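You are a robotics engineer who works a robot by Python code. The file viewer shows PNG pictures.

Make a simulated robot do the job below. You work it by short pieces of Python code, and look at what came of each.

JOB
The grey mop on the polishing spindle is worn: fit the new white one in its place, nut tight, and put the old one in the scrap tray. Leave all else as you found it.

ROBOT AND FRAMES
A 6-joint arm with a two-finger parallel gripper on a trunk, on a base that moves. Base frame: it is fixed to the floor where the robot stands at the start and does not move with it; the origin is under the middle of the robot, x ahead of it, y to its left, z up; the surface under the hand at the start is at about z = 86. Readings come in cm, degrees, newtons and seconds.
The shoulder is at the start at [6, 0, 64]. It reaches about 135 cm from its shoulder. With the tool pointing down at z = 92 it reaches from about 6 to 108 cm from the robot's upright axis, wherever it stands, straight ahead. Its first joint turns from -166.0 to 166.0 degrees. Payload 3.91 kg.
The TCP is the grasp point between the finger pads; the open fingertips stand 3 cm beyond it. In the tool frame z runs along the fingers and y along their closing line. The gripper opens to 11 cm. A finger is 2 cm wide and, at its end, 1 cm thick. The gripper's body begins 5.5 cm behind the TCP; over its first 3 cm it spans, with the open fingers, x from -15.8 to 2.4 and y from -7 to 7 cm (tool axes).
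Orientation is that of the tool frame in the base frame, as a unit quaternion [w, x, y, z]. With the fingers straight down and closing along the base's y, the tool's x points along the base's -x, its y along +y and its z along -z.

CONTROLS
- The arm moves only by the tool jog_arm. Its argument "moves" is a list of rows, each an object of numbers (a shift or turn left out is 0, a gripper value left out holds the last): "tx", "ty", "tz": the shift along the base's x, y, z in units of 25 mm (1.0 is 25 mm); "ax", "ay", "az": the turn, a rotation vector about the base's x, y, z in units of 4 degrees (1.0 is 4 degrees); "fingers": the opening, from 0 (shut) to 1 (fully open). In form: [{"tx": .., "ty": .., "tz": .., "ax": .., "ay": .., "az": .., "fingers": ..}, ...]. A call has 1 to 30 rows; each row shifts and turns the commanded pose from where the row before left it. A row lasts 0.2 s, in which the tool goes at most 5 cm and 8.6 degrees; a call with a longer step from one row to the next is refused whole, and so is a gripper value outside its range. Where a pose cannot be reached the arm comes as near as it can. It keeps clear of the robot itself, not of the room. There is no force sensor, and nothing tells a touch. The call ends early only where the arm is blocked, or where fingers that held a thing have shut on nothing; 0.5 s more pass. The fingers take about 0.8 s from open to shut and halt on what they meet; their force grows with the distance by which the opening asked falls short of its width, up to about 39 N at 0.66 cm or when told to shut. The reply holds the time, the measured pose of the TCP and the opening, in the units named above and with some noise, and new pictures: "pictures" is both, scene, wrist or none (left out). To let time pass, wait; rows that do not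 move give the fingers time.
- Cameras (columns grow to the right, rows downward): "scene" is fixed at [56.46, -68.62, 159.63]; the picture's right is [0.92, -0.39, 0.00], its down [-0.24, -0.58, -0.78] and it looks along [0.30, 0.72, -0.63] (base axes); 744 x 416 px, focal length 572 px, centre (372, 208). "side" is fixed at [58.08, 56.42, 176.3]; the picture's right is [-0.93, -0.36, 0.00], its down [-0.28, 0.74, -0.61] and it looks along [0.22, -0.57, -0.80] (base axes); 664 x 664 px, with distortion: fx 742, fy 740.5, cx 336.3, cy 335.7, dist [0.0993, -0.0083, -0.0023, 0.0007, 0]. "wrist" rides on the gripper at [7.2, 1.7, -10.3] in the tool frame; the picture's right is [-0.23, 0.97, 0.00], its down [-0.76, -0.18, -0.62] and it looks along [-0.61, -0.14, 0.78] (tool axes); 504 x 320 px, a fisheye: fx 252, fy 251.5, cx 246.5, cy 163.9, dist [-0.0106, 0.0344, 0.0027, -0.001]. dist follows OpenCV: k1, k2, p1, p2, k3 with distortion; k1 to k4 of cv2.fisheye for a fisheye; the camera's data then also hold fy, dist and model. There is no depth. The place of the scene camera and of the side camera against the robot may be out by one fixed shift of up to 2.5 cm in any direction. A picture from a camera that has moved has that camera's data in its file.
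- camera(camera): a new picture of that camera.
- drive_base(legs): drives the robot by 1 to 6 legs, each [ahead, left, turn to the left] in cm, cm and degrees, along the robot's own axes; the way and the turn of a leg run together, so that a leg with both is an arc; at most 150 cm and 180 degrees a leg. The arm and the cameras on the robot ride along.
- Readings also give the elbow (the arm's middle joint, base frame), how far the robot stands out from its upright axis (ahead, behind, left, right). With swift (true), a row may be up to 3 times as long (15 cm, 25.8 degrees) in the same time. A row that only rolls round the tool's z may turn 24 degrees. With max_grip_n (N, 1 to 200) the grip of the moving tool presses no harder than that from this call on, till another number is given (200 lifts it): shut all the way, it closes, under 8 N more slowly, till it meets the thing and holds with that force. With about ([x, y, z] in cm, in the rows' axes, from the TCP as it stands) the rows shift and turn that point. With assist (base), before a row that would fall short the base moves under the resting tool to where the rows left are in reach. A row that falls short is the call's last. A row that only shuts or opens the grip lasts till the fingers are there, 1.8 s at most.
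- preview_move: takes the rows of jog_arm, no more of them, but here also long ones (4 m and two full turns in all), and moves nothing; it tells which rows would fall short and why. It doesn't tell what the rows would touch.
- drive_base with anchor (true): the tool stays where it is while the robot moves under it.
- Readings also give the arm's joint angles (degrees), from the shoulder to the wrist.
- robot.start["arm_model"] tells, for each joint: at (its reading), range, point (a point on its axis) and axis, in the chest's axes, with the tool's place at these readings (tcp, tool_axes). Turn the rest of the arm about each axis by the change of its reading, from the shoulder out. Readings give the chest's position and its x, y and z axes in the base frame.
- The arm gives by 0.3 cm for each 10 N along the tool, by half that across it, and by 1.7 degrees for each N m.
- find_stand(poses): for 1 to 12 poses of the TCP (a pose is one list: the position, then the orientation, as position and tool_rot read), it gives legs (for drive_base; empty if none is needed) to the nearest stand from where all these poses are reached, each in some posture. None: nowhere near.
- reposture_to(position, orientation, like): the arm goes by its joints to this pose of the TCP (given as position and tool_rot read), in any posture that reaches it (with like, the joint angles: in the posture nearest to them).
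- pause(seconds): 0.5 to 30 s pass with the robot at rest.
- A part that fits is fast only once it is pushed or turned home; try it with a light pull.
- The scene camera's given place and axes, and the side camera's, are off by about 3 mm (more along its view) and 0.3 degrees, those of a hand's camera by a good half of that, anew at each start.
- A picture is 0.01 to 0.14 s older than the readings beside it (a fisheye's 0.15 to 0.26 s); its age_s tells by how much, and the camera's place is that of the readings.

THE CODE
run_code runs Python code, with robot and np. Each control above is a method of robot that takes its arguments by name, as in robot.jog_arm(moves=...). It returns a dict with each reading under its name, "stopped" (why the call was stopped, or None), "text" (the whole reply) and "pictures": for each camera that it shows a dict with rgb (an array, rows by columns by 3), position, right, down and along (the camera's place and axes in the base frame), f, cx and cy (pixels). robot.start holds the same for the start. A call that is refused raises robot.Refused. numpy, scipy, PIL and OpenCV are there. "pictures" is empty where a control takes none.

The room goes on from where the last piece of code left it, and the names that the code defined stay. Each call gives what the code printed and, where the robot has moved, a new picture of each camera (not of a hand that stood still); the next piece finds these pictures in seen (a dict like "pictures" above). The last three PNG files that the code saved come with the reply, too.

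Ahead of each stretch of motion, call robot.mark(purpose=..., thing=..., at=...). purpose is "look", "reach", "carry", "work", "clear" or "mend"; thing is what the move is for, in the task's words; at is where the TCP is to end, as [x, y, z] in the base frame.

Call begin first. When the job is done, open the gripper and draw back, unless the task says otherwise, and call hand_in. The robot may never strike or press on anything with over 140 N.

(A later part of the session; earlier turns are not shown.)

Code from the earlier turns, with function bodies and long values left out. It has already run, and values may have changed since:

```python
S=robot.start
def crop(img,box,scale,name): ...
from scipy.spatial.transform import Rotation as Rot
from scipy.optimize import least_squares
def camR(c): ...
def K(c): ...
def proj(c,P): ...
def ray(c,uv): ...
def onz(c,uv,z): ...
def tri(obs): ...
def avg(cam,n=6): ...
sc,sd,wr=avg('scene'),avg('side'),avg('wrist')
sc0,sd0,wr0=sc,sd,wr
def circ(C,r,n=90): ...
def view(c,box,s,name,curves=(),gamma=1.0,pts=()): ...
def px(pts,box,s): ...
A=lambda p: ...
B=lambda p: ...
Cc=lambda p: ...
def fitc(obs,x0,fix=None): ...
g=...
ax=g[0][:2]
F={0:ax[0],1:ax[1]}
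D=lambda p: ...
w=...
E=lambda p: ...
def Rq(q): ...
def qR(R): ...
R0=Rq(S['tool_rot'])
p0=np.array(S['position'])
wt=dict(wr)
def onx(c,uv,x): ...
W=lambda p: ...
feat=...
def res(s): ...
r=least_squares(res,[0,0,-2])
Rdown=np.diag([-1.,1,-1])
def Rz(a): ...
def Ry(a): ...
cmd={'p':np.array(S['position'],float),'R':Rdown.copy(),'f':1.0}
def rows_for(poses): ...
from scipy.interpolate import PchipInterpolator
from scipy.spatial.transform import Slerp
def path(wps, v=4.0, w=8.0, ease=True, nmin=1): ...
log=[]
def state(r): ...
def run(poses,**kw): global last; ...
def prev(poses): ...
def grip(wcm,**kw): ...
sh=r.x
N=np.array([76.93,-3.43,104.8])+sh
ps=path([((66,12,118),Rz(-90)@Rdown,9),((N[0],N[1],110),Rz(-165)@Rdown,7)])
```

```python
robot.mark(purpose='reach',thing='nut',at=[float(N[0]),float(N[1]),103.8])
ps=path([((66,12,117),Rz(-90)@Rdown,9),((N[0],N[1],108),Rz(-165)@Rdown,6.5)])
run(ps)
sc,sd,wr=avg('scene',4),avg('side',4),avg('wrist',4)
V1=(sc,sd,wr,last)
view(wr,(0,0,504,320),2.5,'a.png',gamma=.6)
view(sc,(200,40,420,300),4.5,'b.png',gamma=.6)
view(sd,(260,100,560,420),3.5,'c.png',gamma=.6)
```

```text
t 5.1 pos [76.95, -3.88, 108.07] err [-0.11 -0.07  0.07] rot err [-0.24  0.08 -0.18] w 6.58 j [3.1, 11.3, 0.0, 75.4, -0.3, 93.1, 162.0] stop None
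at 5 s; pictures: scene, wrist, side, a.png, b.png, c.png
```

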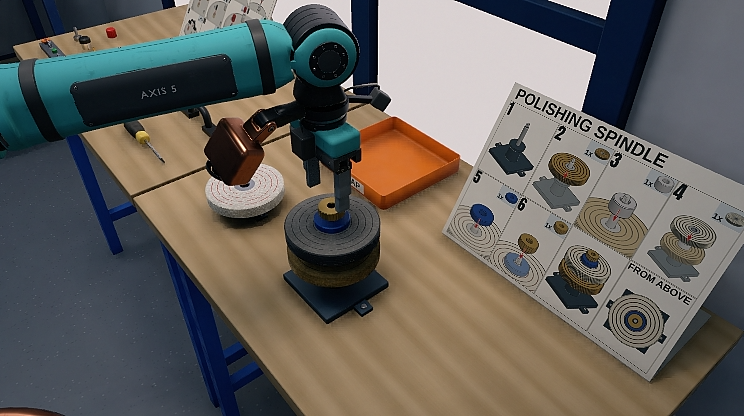

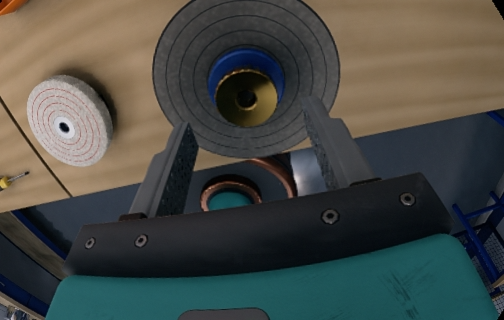

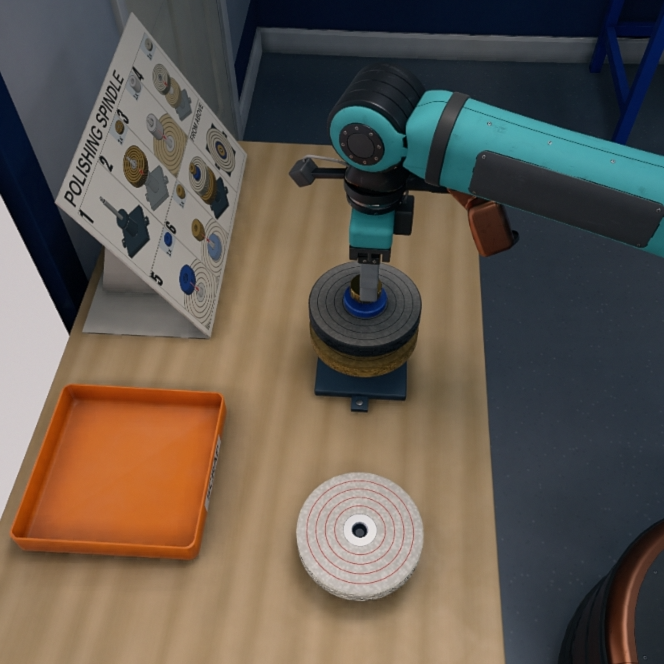

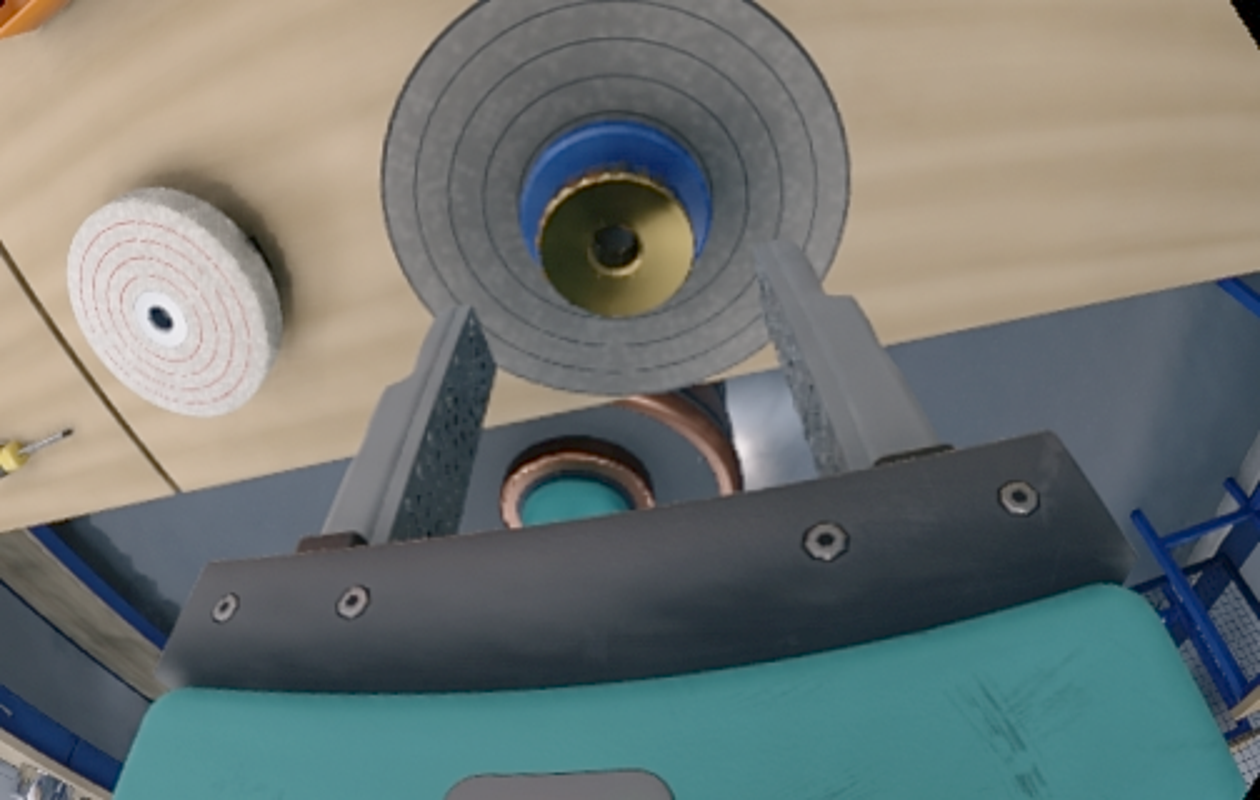

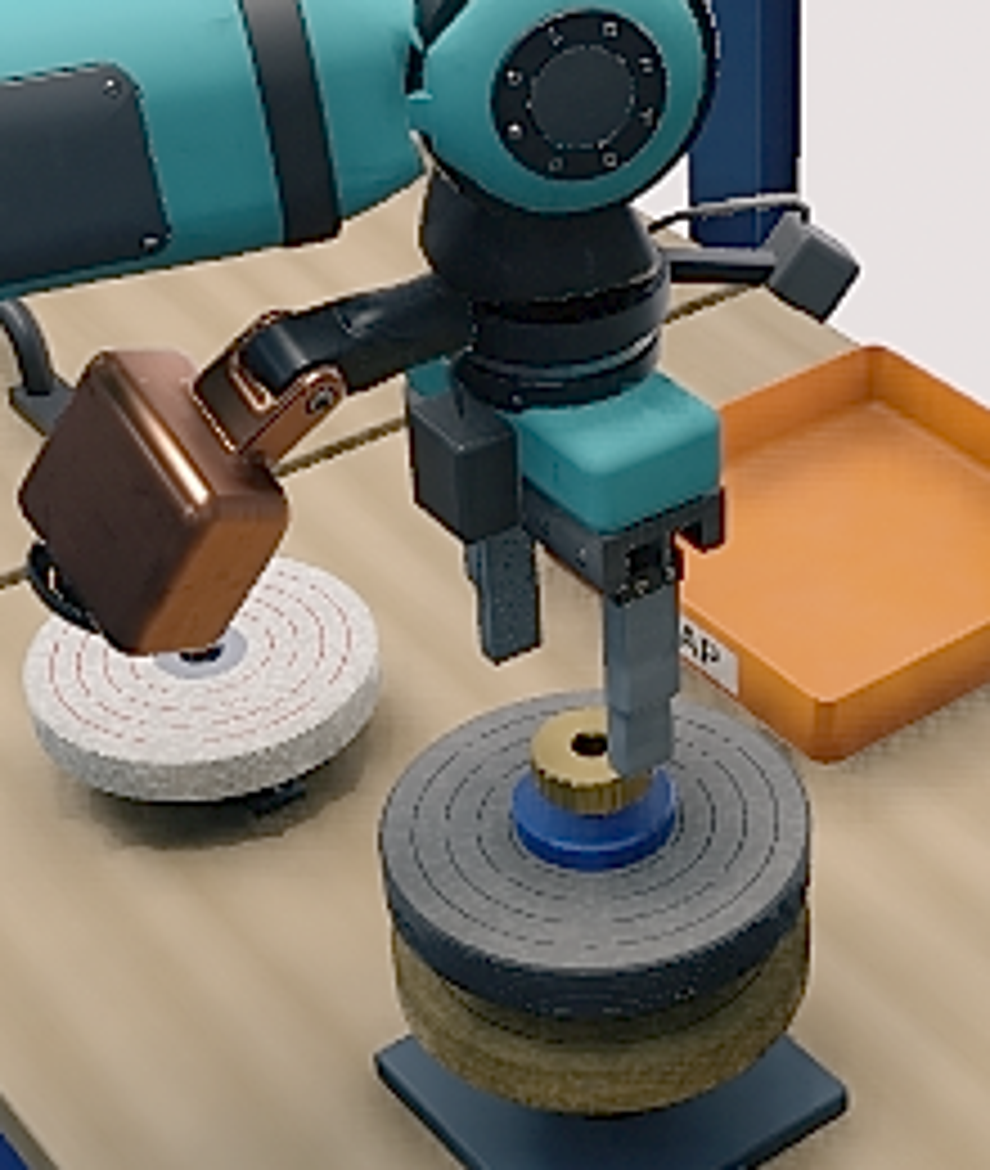

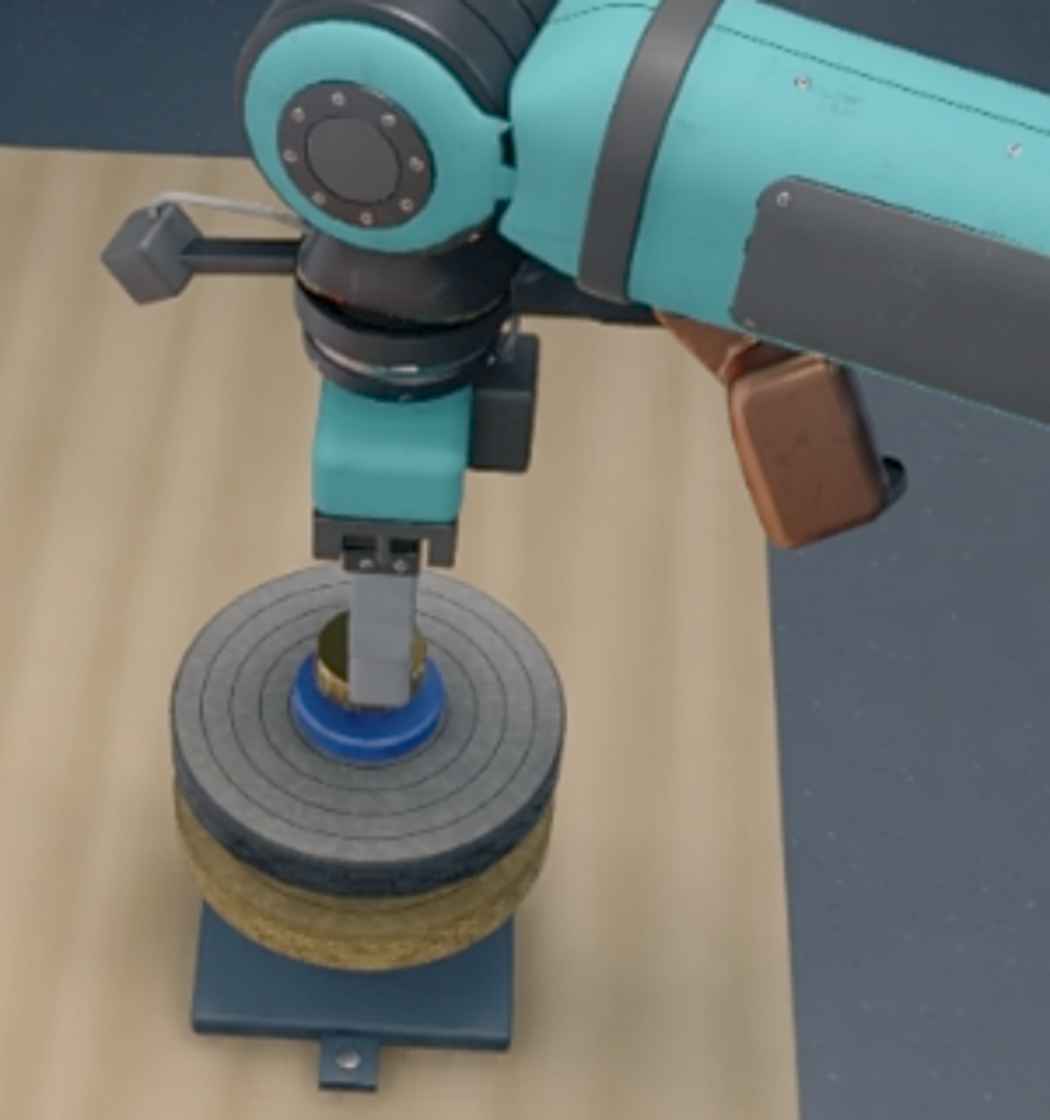

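```python
def seg(a,b,n=12): return np.linspace(np.array(a,float),np.array(b,float),n)
def boxe(x0,x1,y0,y1,z0,z1,n=10):
    L=[]
    for y in(y0,y1):
        for z in(z0,z1): L.append(seg((x0,y,z),(x1,y,z),n))
    for x in(x0,x1):
        for z in(z0,z1): L.append(seg((x,y0,z),(x,y1,z),n))
        for y in(y0,y1): L.append(seg((x,y,z0),(x,y,z1),n))
    return np.vstack(L)
def hand(p,R,w):
    return [c@R.T+p for c in (boxe(-1,1,w/2,w/2+1,-5.5,3,6),boxe(-1,1,-w/2-1,-w/2,-5.5,3,6),boxe(-2.4,2.4,-5.7,5.7,-7.7,-5.8,6))]
p=np.array(last['position']);R=Rq(last['tool_rot'])
H=hand(p,R,6.55)
view(sc,(280,110,380,230),10,'a.png',[h-sh for h in H],gamma=.55)
view(sd,(330,200,420,320),10,'b.png',[h-sh for h in H],gamma=.55)
view(wr,(140,30,380,230),5,'c.png',H+[circ(N,2.05),circ(N,.7)],gamma=.55)
```

```text
at 5 s; pictures: a.png, b.png, c.png
```

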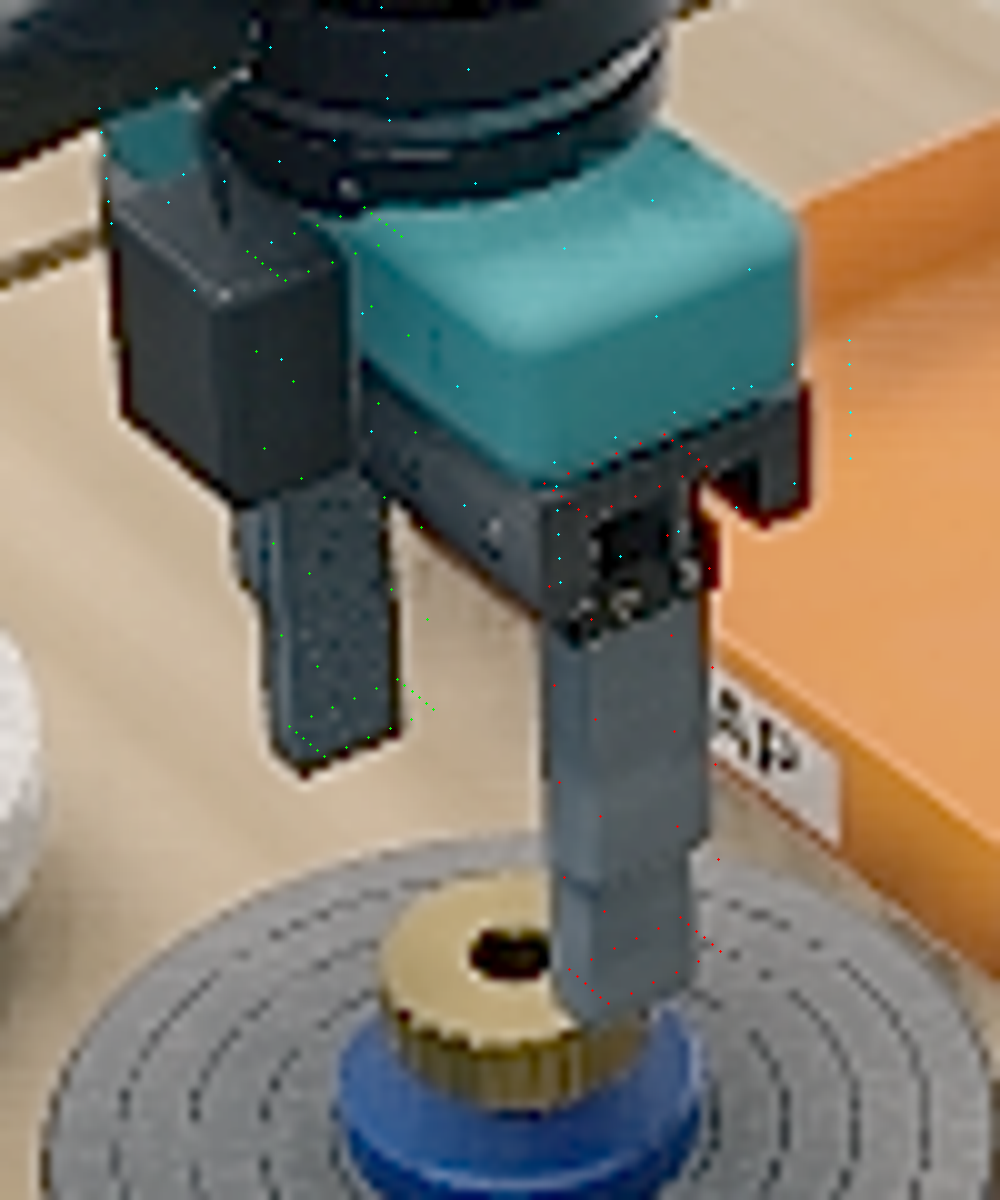

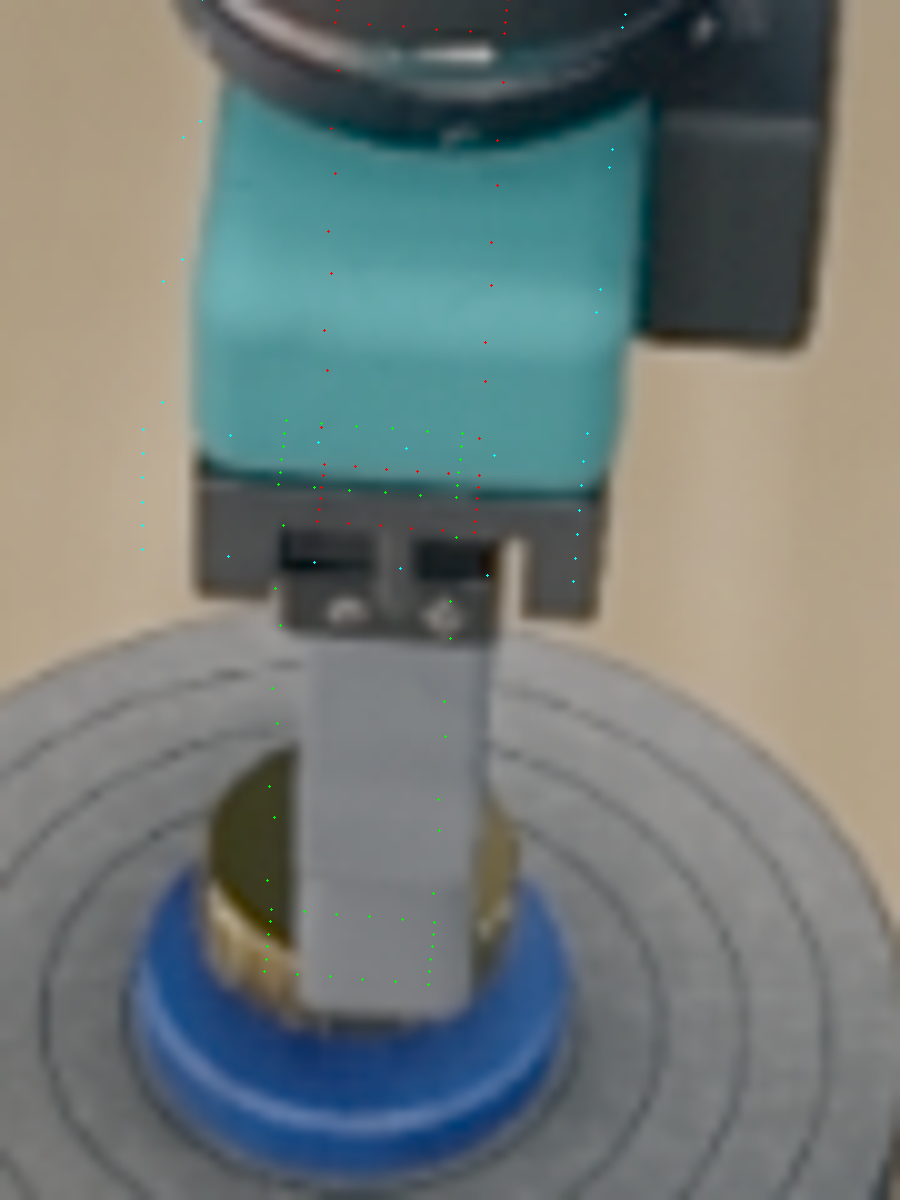

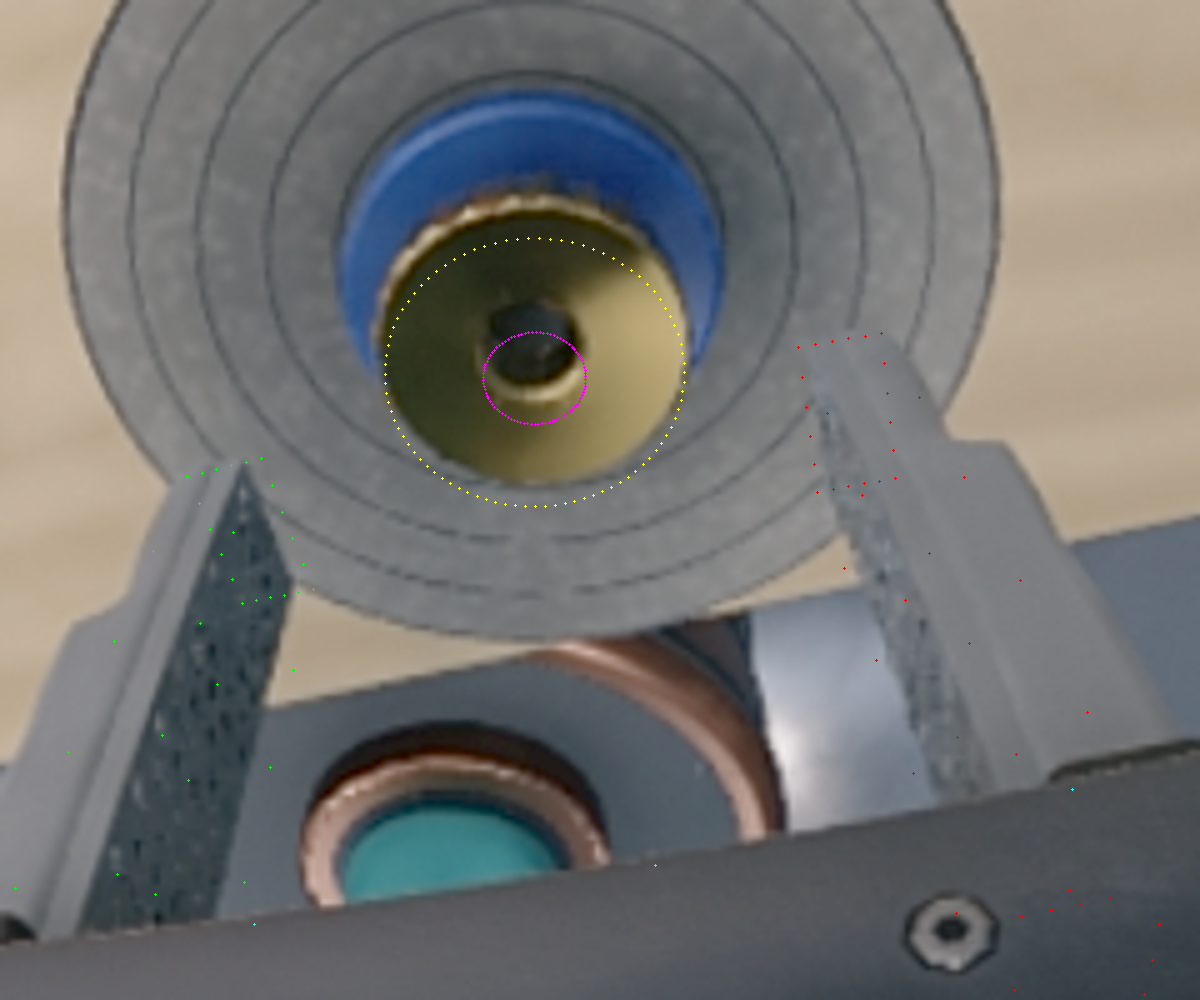

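```python
for i in range(3):
    c=robot.camera(camera='wrist'); print(c.keys(),c['pictures']['wrist']['position'],np.round(c['pictures']['wrist']['along'],4).tolist())
print(R.T@(wr['position']-p), np.round(camR(wr)@R,4).tolist())
print(R0.T@(wr0['position']-p0), np.round(camR(wr0)@R0,4).tolist())
from scipy.ndimage import map_coordinates, gaussian_filter1d
def samp(img,uv): return map_coordinates(img,[uv[...,1],uv[...,0]],order=3,mode='nearest')
def ringpts(c,C,r,kind,dr=0.4,n=72,thr=3):
    f=c['rgbf']; img=-f.mean(2) if kind=='dark' else f[...,0]*.6-f[...,1]
    out=[];rs=np.linspace(r-dr,r+dr,41)
    ts=np.linspace(0,2*np.pi,n,endpoint=False)
    P=np.array(C)+rs[None,:,None]*np.c_[np.cos(ts),np.sin(ts),0*ts][:,None,:]
    UV=proj(c,P.reshape(-1,3)).reshape(n,41,2); VV=samp(img,UV)
    for uv,v in zip(UV,VV):
        if uv.min()<1 or uv[:,0].max()>img.shape[1]-2 or uv[:,1].max()>img.shape[0]-2: continue
        k=np.argmax(v)
        if 4<k<36 and v[k]-max(v[:k].min(),v[k:].min())>thr and abs(v[0]-v[-1])<.7*(v[k]-min(v[0],v[-1])): out.append(uv[k])
    return np.array(out)
Wc=lambda p:px(p,(140,30),5)
print(fitc([(wr,Wc([(130,230),(935,230),(530,596)]).tolist()+W([(610,2)]).tolist())],[77,-3.8,99.3,6.3],{3:6.3}))
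# radial profile for ring radii
for c,C,kind in((sd0,(76.91,-3.47,101.4),'dark'),(sd,(67.93,22.98,93.13),'red')):
    f=c['rgbf']; img=-f.mean(2) if kind=='dark' else f[...,0]*.6-f[...,1]
    rs=np.arange(0.3,8,.05); v=np.array([np.median(samp(img,proj(c,circ(C,r)))) for r in rs])
    from scipy.signal import find_peaks
    print(rs[find_peaks(v,prominence=3)[0]])
```

```text
dict_keys(['stopped', 'text', 'taken', 'pictures']) [ 84.45  -3.55 118.37] [-0.623, -0.0207, -0.7819]
dict_keys(['stopped', 'text', 'taken', 'pictures']) [ 84.45  -3.55 118.37] [-0.623, -0.0207, -0.7819]
dict_keys(['stopped', 'text', 'taken', 'pictures']) [ 84.45  -3.55 118.37] [-0.623, -0.0207, -0.7819]
[  7.31   1.64 -10.31] [[-0.2265, 0.974, 0.0018], [-0.7628, -0.1762, -0.6221], [-0.6056, -0.1422, 0.7829]]
[  7.31   1.74 -10.33] [[-0.227, 0.9739, 0.0013], [-0.762, -0.1768, -0.623], [-0.6065, -0.1424, 0.7822]]
(array([77.75, -3.76, 99.89,  6.3 ]), 0.025)
[0.55 1.   2.6  3.   4.05 5.15 6.25 7.35]
[0.55 2.95 4.05 5.15 6.25]
at 5 s; pictures: none, as the robot has not moved
```

```python
RR=[2.95,4.05,5.15,6.25]
obs=[] # (camname, cam, kind, key, uv)
def addrings(name,c,key,C,kind,scale=1):
    for i,r_ in enumerate(RR):
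        q=ringpts(c,C,r_*scale,kind)
        if len(q): obs.append((name,c,'ring',(key,i),q))
        print(name,key,i,len(q),end='; ')
    print()
addrings('sd',sd0,'G',(76.91,-3.47,101.4),'dark'); addrings('sc',sc0,'G',(76.91,-3.47,101.4),'dark')
addrings('wr',wr,'G',(77.75,-3.76,99.9),'dark')
addrings('sd',sd,'W',(67.93,22.98,93.13),'red'); addrings('sc',sc0,'W',(67.93,22.98,93.13),'red')
addrings('wr',wr,'W',onz(wr,W((161,318)),91.4),'red'); addrings('wr',wr0,'W',onz(wr0,(206.3,161.2),91.4),'red')
obs=[o for o in obs if not(o[3]==('G',0))]
A2=lambda p:px(p,(280,110),10); B2=lambda p:px(p,(330,200),10)
hw=3.29
def T(x): return np.array(x,float)@R.T+p
fobs=[('sc',sc,T([(-1,-hw,3),(1,-hw,3),(-1,hw+1,3),(1,hw+1,3)]),A2([(305,778),(403,735),(592,1027),(700,978)])),
 ('sd',sd,T([(1,-hw-1,3),(-1,-hw-1,3)]),B2([(299,1008),(468,1018)])),
 ('wr',wr,T([(1,-hw,3),(-1,-hw,3),(1,hw,3),(1,hw+1,3),(1,-hw-1,3)]),Wc([(247,457),(298,585),(808,345),(893,330),(175,475)]))]
def adj(c,name,x):
    c=dict(c); Rm=camR(c); o={'sc':3,'sd':9,'wr':15}[name]
    c['position']=c['position']+x[o:o+3]@Rm+(x[:3] if name!='wr' else 0)
    Rm=Rot.from_rotvec(np.radians(x[o+3:o+6])).as_matrix()@Rm
    c['right'],c['down'],c['along']=Rm; return c
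sig=np.r_[[2]*3,[.3,.3,.5],[.3]*3,[.3,.3,.5],[.3]*3,[.17,.17,.25],[.17]*3]
def cres(c,uv,C,r):
    Q=np.atleast_2d(onz(c,uv,C[2])); d=Q-C; d/=np.linalg.norm(d,axis=1)[:,None]
    a=proj(c,C+r*d); t=proj(c,C+r*d+.01*np.c_[-d[:,1],d[:,0],0*d[:,0]])-a; t/=np.linalg.norm(t,axis=1)[:,None]
    e=uv-a; return e[:,0]*t[:,1]-e[:,1]*t[:,0]
def bres(x):
    L=[x[:21]/sig]
    for name,c,kind,(key,i),uv in obs:
        C=x[21:24] if key=='G' else x[24:27]
        L.append(cres(adj(c,name,x),uv,C,x[27+i])/.8)
    for name,c,P,uv in fobs: L.append(((proj(adj(c,name,x),P)-uv)/(1.2 if name=='wr' else .6)).ravel())
    return np.concatenate(L)
x0=np.r_[.6,-.3,-1.7,np.zeros(18),77.6,-3.8,99.8,68.4,22.6,91.4,RR]
rb=least_squares(bres,x0,loss='soft_l1'); X=rb.x
print(X[:3],X[3:9],X[9:15],X[15:21]);print('G',X[21:24],'W',X[24:27],X[27:]);print(np.sqrt(np.mean(rb.fun[21:]**2)),rb.fun[-22:])
print(np.sqrt(np.diag(np.linalg.inv(rb.jac.T@rb.jac)))[21:])
a_sc,a_sd,a_wr=adj(sc0,'sc',X),adj(sd0,'sd',X),adj(wr,'wr',X)
print('nut top',fitc([(a_sc,A([(384,212),(492,137),(602,203),(495,275)])),(a_sd,B([(386,245),(497,160),(608,245),(497,330)])),(a_wr,Wc([(533,485),(378,345),(690,345),(533,205),(420,440),(645,440)]))],[77,-3,104,2]))
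print('hole',fitc([(a_wr,Wc([(533,403),(478,352),(588,352),(533,300)]))],[77,-3,104,2],{2:103.1}))
print('table',tri([(a_sc,A((110,790))),(a_sd,B((772,1050)))]))
```

```text
sd G 0 17; sd G 1 57; sd G 2 64; sd G 3 72; 
sc G 0 11; sc G 1 49; sc G 2 55; sc G 3 63; 
wr G 0 44; wr G 1 63; wr G 2 68; wr G 3 56; 
sd W 0 72; sd W 1 72; sd W 2 72; sd W 3 72; 
sc W 0 54; sc W 1 52; sc W 2 61; sc W 3 56; 
wr W 0 68; wr W 1 71; wr W 2 67; wr W 3 66; 
wr W 0 55; wr W 1 61; wr W 2 49; wr W 3 56; 
[ 0.62  0.03 -1.49] [-0.1   0.08  0.44  0.26 -0.12  0.08] [-0.06 -0.17 -0.08  0.03 -0.08 -0.23] [ 0.04 -0.05  0.35  0.18 -0.11  0.15]
G [77.54 -3.8  99.61] W [68.65 22.73 91.05] [2.98 4.08 5.18 6.28]
0.28497288307415924 [-1.4   0.12  0.6  -0.68 -1.56  0.74 -0.74  0.02  0.87 -1.07 -0.18 -0.71
  0.3  -0.5   0.67  0.4  -1.06 -0.67 -1.03 -0.52 -0.21 -0.45]
[0.03 0.04 0.05 0.04 0.03 0.08 0.01 0.01 0.01 0.02]
nut top (array([ 77.54,  -3.83, 102.98,   2.05]), 0.027)
hole (array([ 77.56,  -3.83, 103.1 ,   0.72]), 0.014)
table (array([69.62,  0.45, 86.05]), [array([ 0.14, -0.05]), array([0.17, 0.07])])
at 5 s; pictures: none, as the robot has not moved
```

```python
AX=np.array([77.54,-3.81])
def at(z,xy=None): return np.r_[AX if xy is None else xy,z]
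def mark(pu,th,a): robot.mark(purpose=pu,thing=th,at=[round(float(v),2) for v in a])
mark('reach','nut',at(104.1))
run(path([(at(106.3),None,None),(at(104.1),None,5.6)],v=1.5))
grip(0)
def wpic(n=3): return adj(avg('wrist',n),'wr',X)
def pics(n=3): return adj(avg('scene',n),'sc',X),adj(avg('side',n),'sd',X),wpic(n)
sc,sd,wr=pics(); Vg=(sc,sd,wr,last)
print(wr['position'], cmd['R'].T@(seen['wrist']['position']-cmd['p']))
view(wr,(140,60,380,260),5,'c.png',[circ(at(103),2.0),circ(at(103),.72)],gamma=.55)
view(sc,(280,150,380,260),9,'a.png',gamma=.55)
```

```text
t 6.9 pos [77.69, -3.91, 104.09] err [ 0.15 -0.1  -0.01] rot err [-0.24  0.08 -0.18] w 5.61 j [3.1, 11.5, 0.0, 79.3, -0.3, 89.0, 162.0] stop None
t 7.9 pos [77.4, -3.92, 104.27] err [-0.14 -0.11  0.17] rot err [-0.26  0.2  -0.18] w 4.13 j [3.1, 11.5, 0.0, 79.3, -0.3, 89.2, 162.0] stop None
[ 84.73  -3.48 114.32] [  6.74   1.54 -14.27]
at 8 s; pictures: scene, wrist, side, c.png, a.png
```

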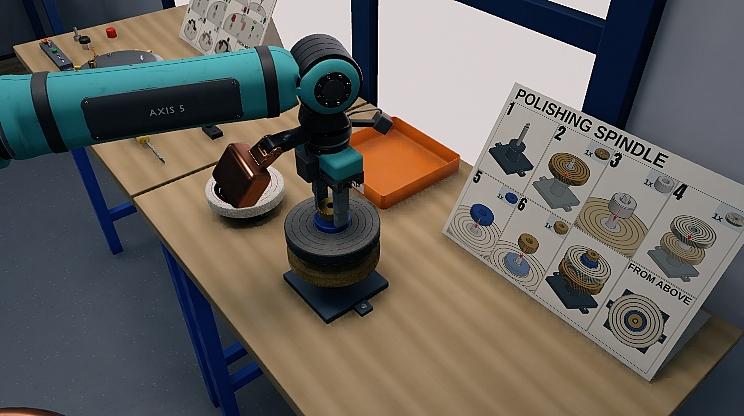

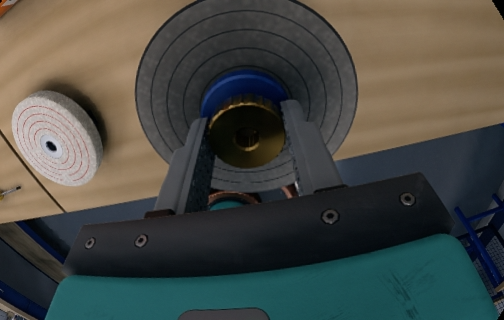

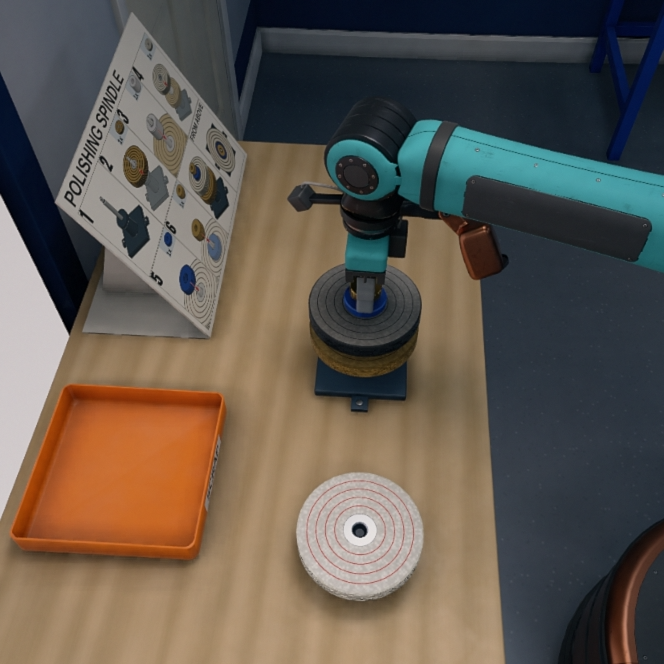

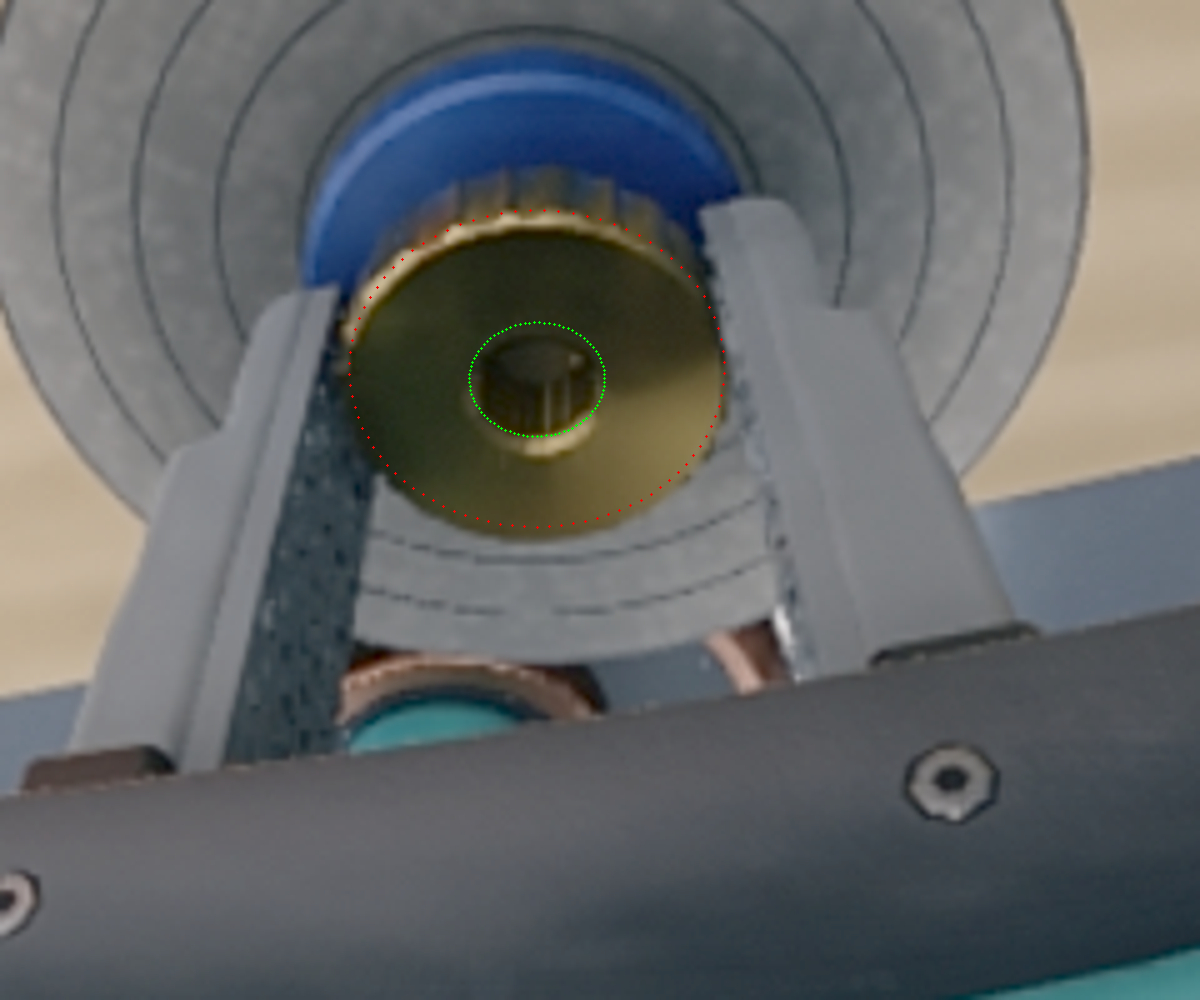

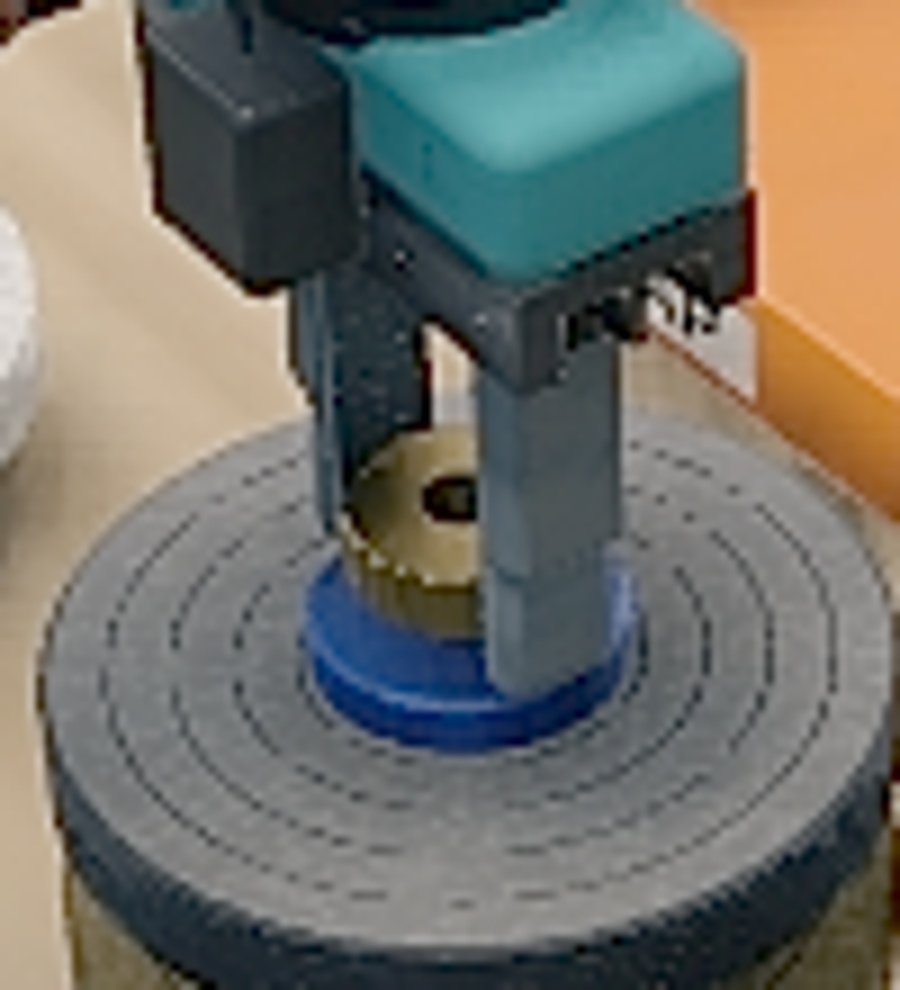

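```python
def rawoff():
    c=robot.camera(camera='wrist')['pictures']['wrist']; return cmd['R'].T@(c['position']-cmd['p'])
print(rawoff())
def yawR(a): return Rz(a)@Rdown
def twist(a0,a1,z0,z1,step=8.0,xy=None):
    n=int(np.ceil(abs(a1-a0)/step)); return [(at(z0+(z1-z0)*i/n,xy),yawR(a0+(a1-a0)*i/n),None) for i in range(1,n+1)]
mark('work','nut',at(104.15))
run(twist(-165,-75,104.1,104.15,step=8))
sc,sd,wr=pics(); Vh=(sc,sd,wr,last);print(rawoff())
view(wr,(140,60,380,260),5,'c.png',[circ(at(103),2.0),circ(at(103),.72)],gamma=.55)
view(sc,(280,150,380,260),9,'a.png',gamma=.55)
def fitrings(cams,C,kind,idx=(1,2,3),it=2):
    C=np.array(C,float)
    for k in range(it):
        O=[(c,i,ringpts(c,C,X[27+i],kind)) for c in cams for i in idx]; O=[o for o in O if len(o[2])>1]
        r=least_squares(lambda C:np.concatenate([cres(c,uv,C,X[27+i]) for c,i,uv in O]),C,loss='cauchy',f_scale=.4); C=r.x
    return C,len(r.fun),np.median(abs(r.fun))
for c in (a_wr,Vg[2],wr): print(fitrings([c],at(99.6),'dark'))
```

```text
[  7.22   1.54 -10.53]
t 10.9 pos [77.61, -3.88, 104.27] err [ 0.07 -0.07  0.12] rot err [-0.12 -0.34  0.11] w 4.13 j [3.1, 11.3, 0.0, 79.4, -0.1, 88.7, 71.8] stop None
[  7.41   1.75 -10.41]
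(array([77.55, -3.8 , 99.61]), 190, np.float64(0.02492749885775512))
(array([77.48, -3.78, 99.83]), 162, np.float64(0.018091533063965784))
(array([77.69, -3.63, 99.73]), 164, np.float64(0.023924759180840534))
at 11 s; pictures: scene, wrist, side, c.png, a.png
```

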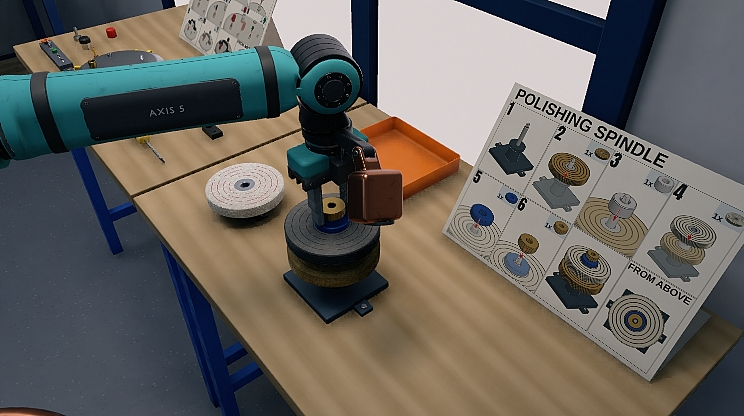

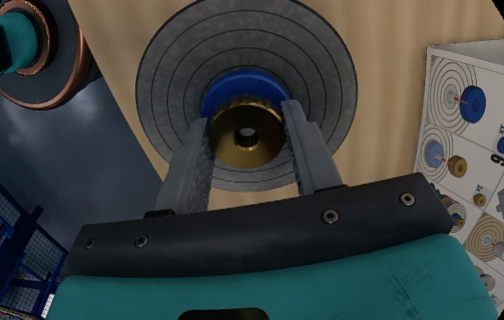

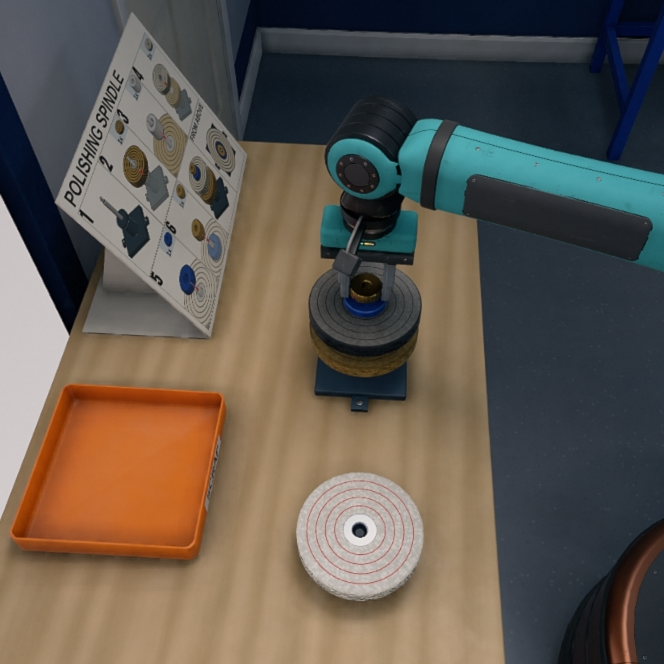

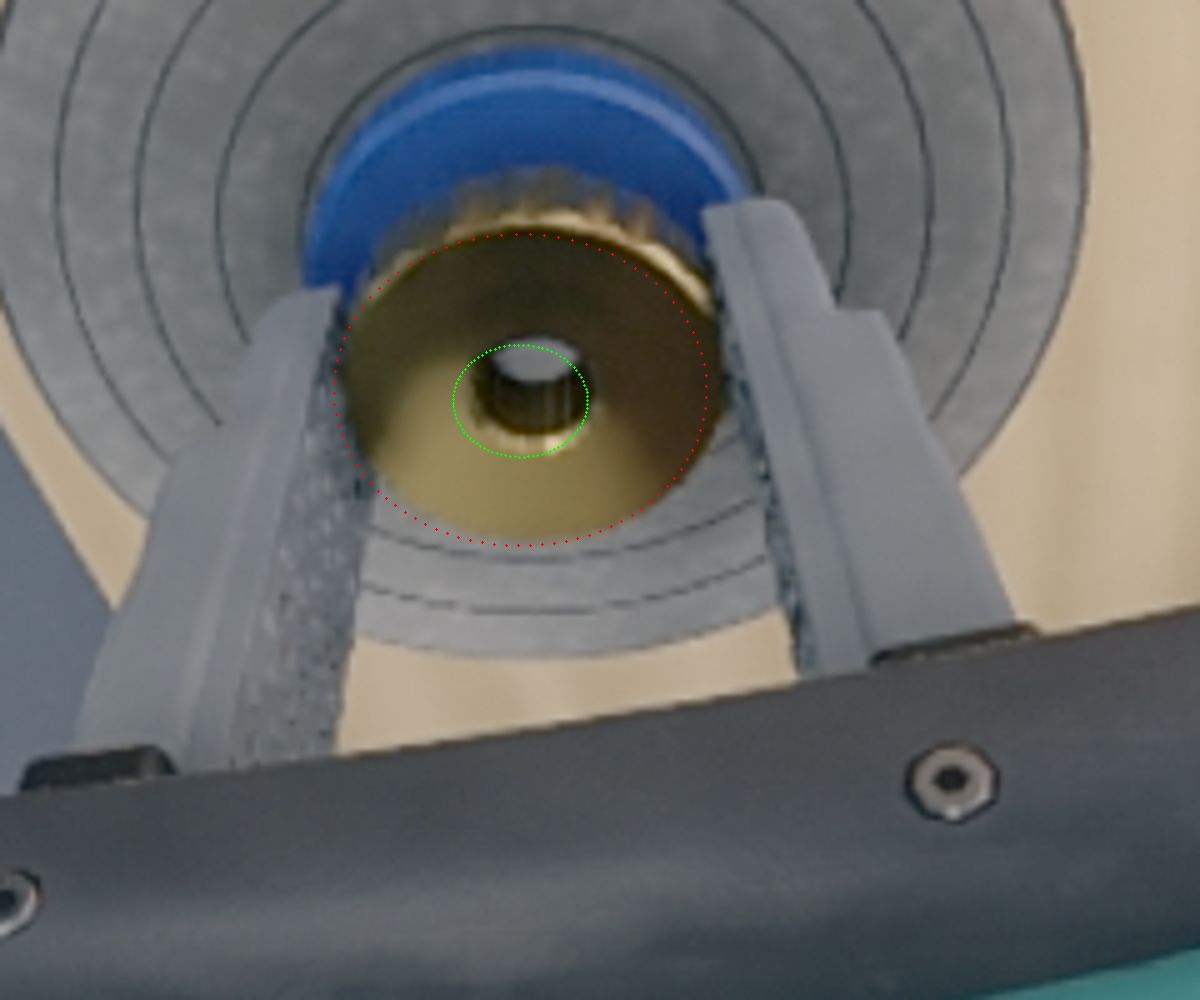

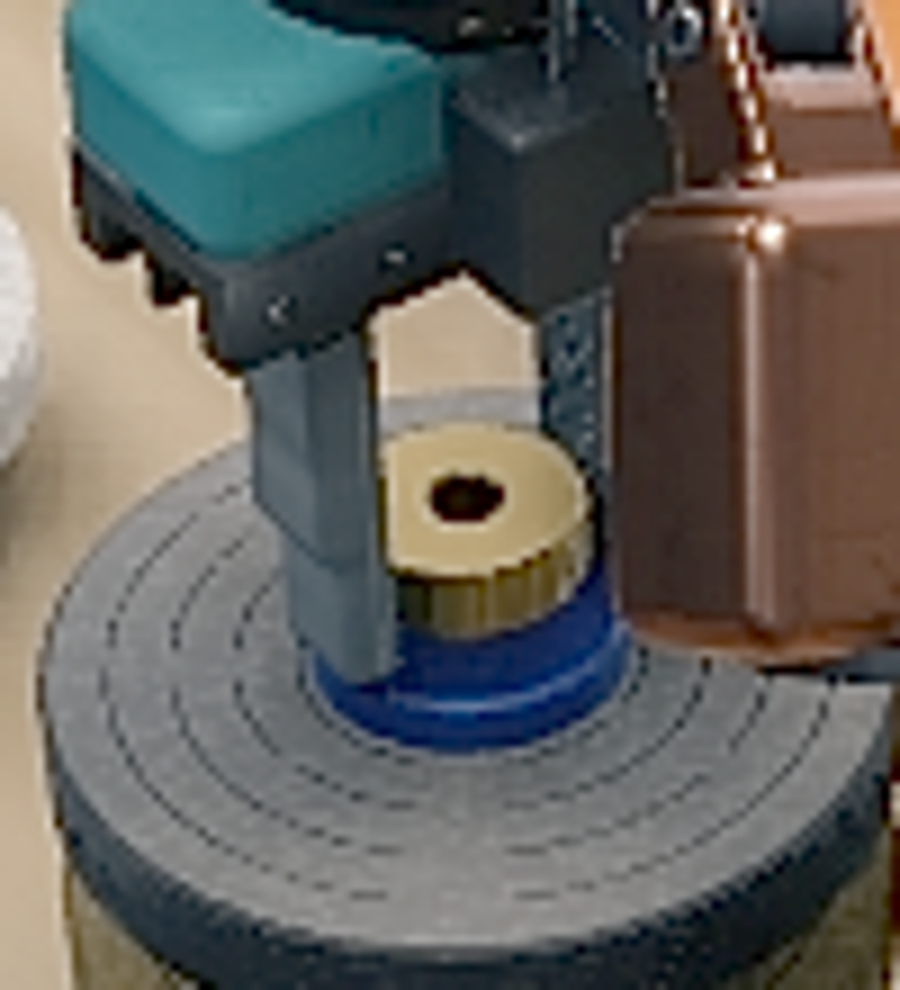

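```python
p1=np.array(V1[3]['position']);R1=Rq(V1[3]['tool_rot'])
WT_p=R1.T@(a_wr['position']-p1); WT_R=camR(a_wr)@R1
def place(c,p,R):
    c=dict(c); c['position']=p+R@WT_p; c['right'],c['down'],c['along']=WT_R@R.T; return c
def wpic(n=3): return place(avg('wrist',n),cmd['p'],Rq(last['tool_rot']))
def handz(c=None):
    c=c or wpic(); C,n,e=fitrings([c],at(99.6),'dark'); return C
print(handz(place(V1[2],np.array([N[0],N[1],108]),R1)),handz(place(Vg[2],at(104.1),Rq(Vg[3]['tool_rot']))),handz())
def stroke(a0,a1,z0,z1,z2):
    s=np.sign(a1-a0)
    return twist(a0,a0+8*s,z0,z1)+twist(a0+8*s,a1-8*s,z1,z1,step=20)+twist(a1-8*s,a1,z1,z2)
mark('work','nut',at(104.5))
run(stroke(-75,165,104.15,104.25,104.5))
wr=wpic();print(handz(wr))
view(wr,(140,60,380,260),5,'c.png',[circ(at(103.4),2.0),circ(at(103.4),.72)],gamma=.55)
```

```text
[77.66 -3.73 99.54] [77.63 -3.77 99.58] [77.52 -3.71 99.59]
t 14.3 pos [77.36, -3.82, 104.41] err [-0.18 -0.01 -0.09] rot err [ 0.03  0.23 -0.17] w 4.13 j [3.1, 11.4, 0.0, 79.1, 0.1, 89.4, -167.9] stop None
[77.63 -3.82 99.82]
at 14 s; pictures: scene, wrist, side, c.png
```

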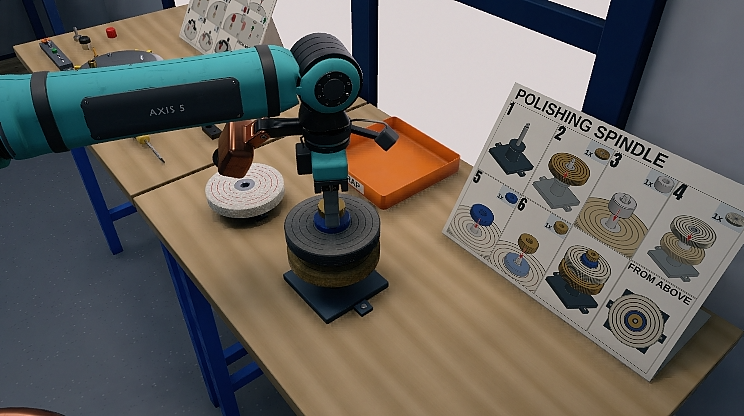

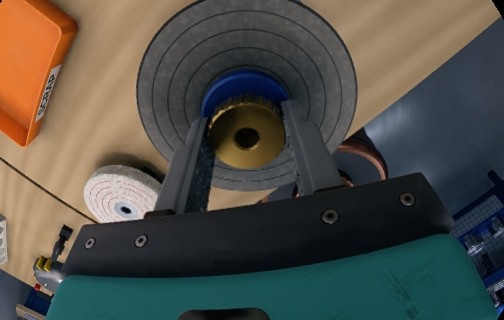

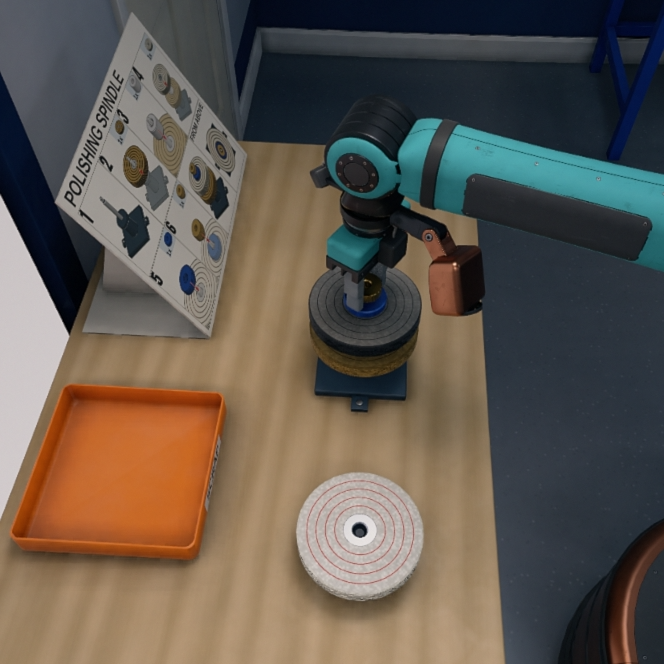

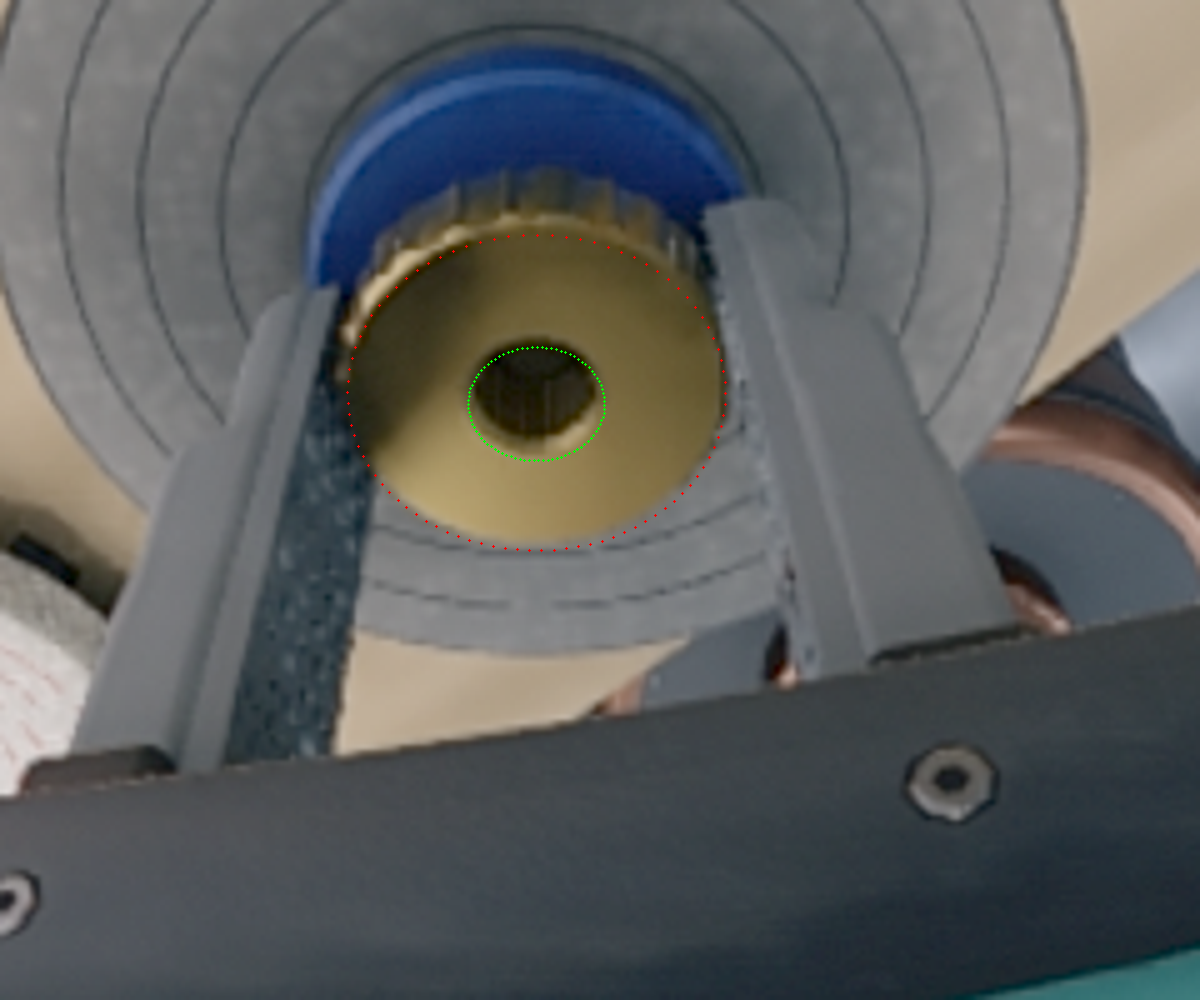

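```python
rise=0.16
def unscrew_once():
    global rise
    zg=104.1+rise
    mark('work','nut',at(zg+.4))
    z=cmd['p'][2]
    back=[(cmd['p'],cmd['R'],5.2/11)]+twist(165,-157,z,z,step=23)+twist(-157,-165,z,zg)+[(at(zg),yawR(-165),0)]
    run(back)
    run(stroke(-165,165,zg,zg+.12,zg+.4))
    wr=wpic(); C=handz(wr); held=C[2]-99.58
    rise=rise+.4-held
    print('rings',C,'held back',round(held,2),'rise',round(rise,2))
    return wr,held
wr,held=unscrew_once()
view(wr,(140,60,380,260),4,'c.png',gamma=.55)
```

```text
t 19.1 pos [77.34, -3.87, 104.37] err [-0.2  -0.06  0.11] rot err [-0.24  0.08 -0.07] w 4.13 j [3.1, 11.4, 0.0, 79.2, -0.2, 89.2, 162.0] stop None
t 23.3 pos [77.42, -3.82, 104.45] err [-0.12 -0.01 -0.21] rot err [ 0.11 -0.01  0.3 ] w 4.13 j [3.1, 11.4, 0.0, 79.0, 0.1, 89.4, -168.3] stop None
rings [77.65 -3.82 99.86] held back 0.28 rise 0.28
at 23 s; pictures: scene, wrist, side, c.png
```

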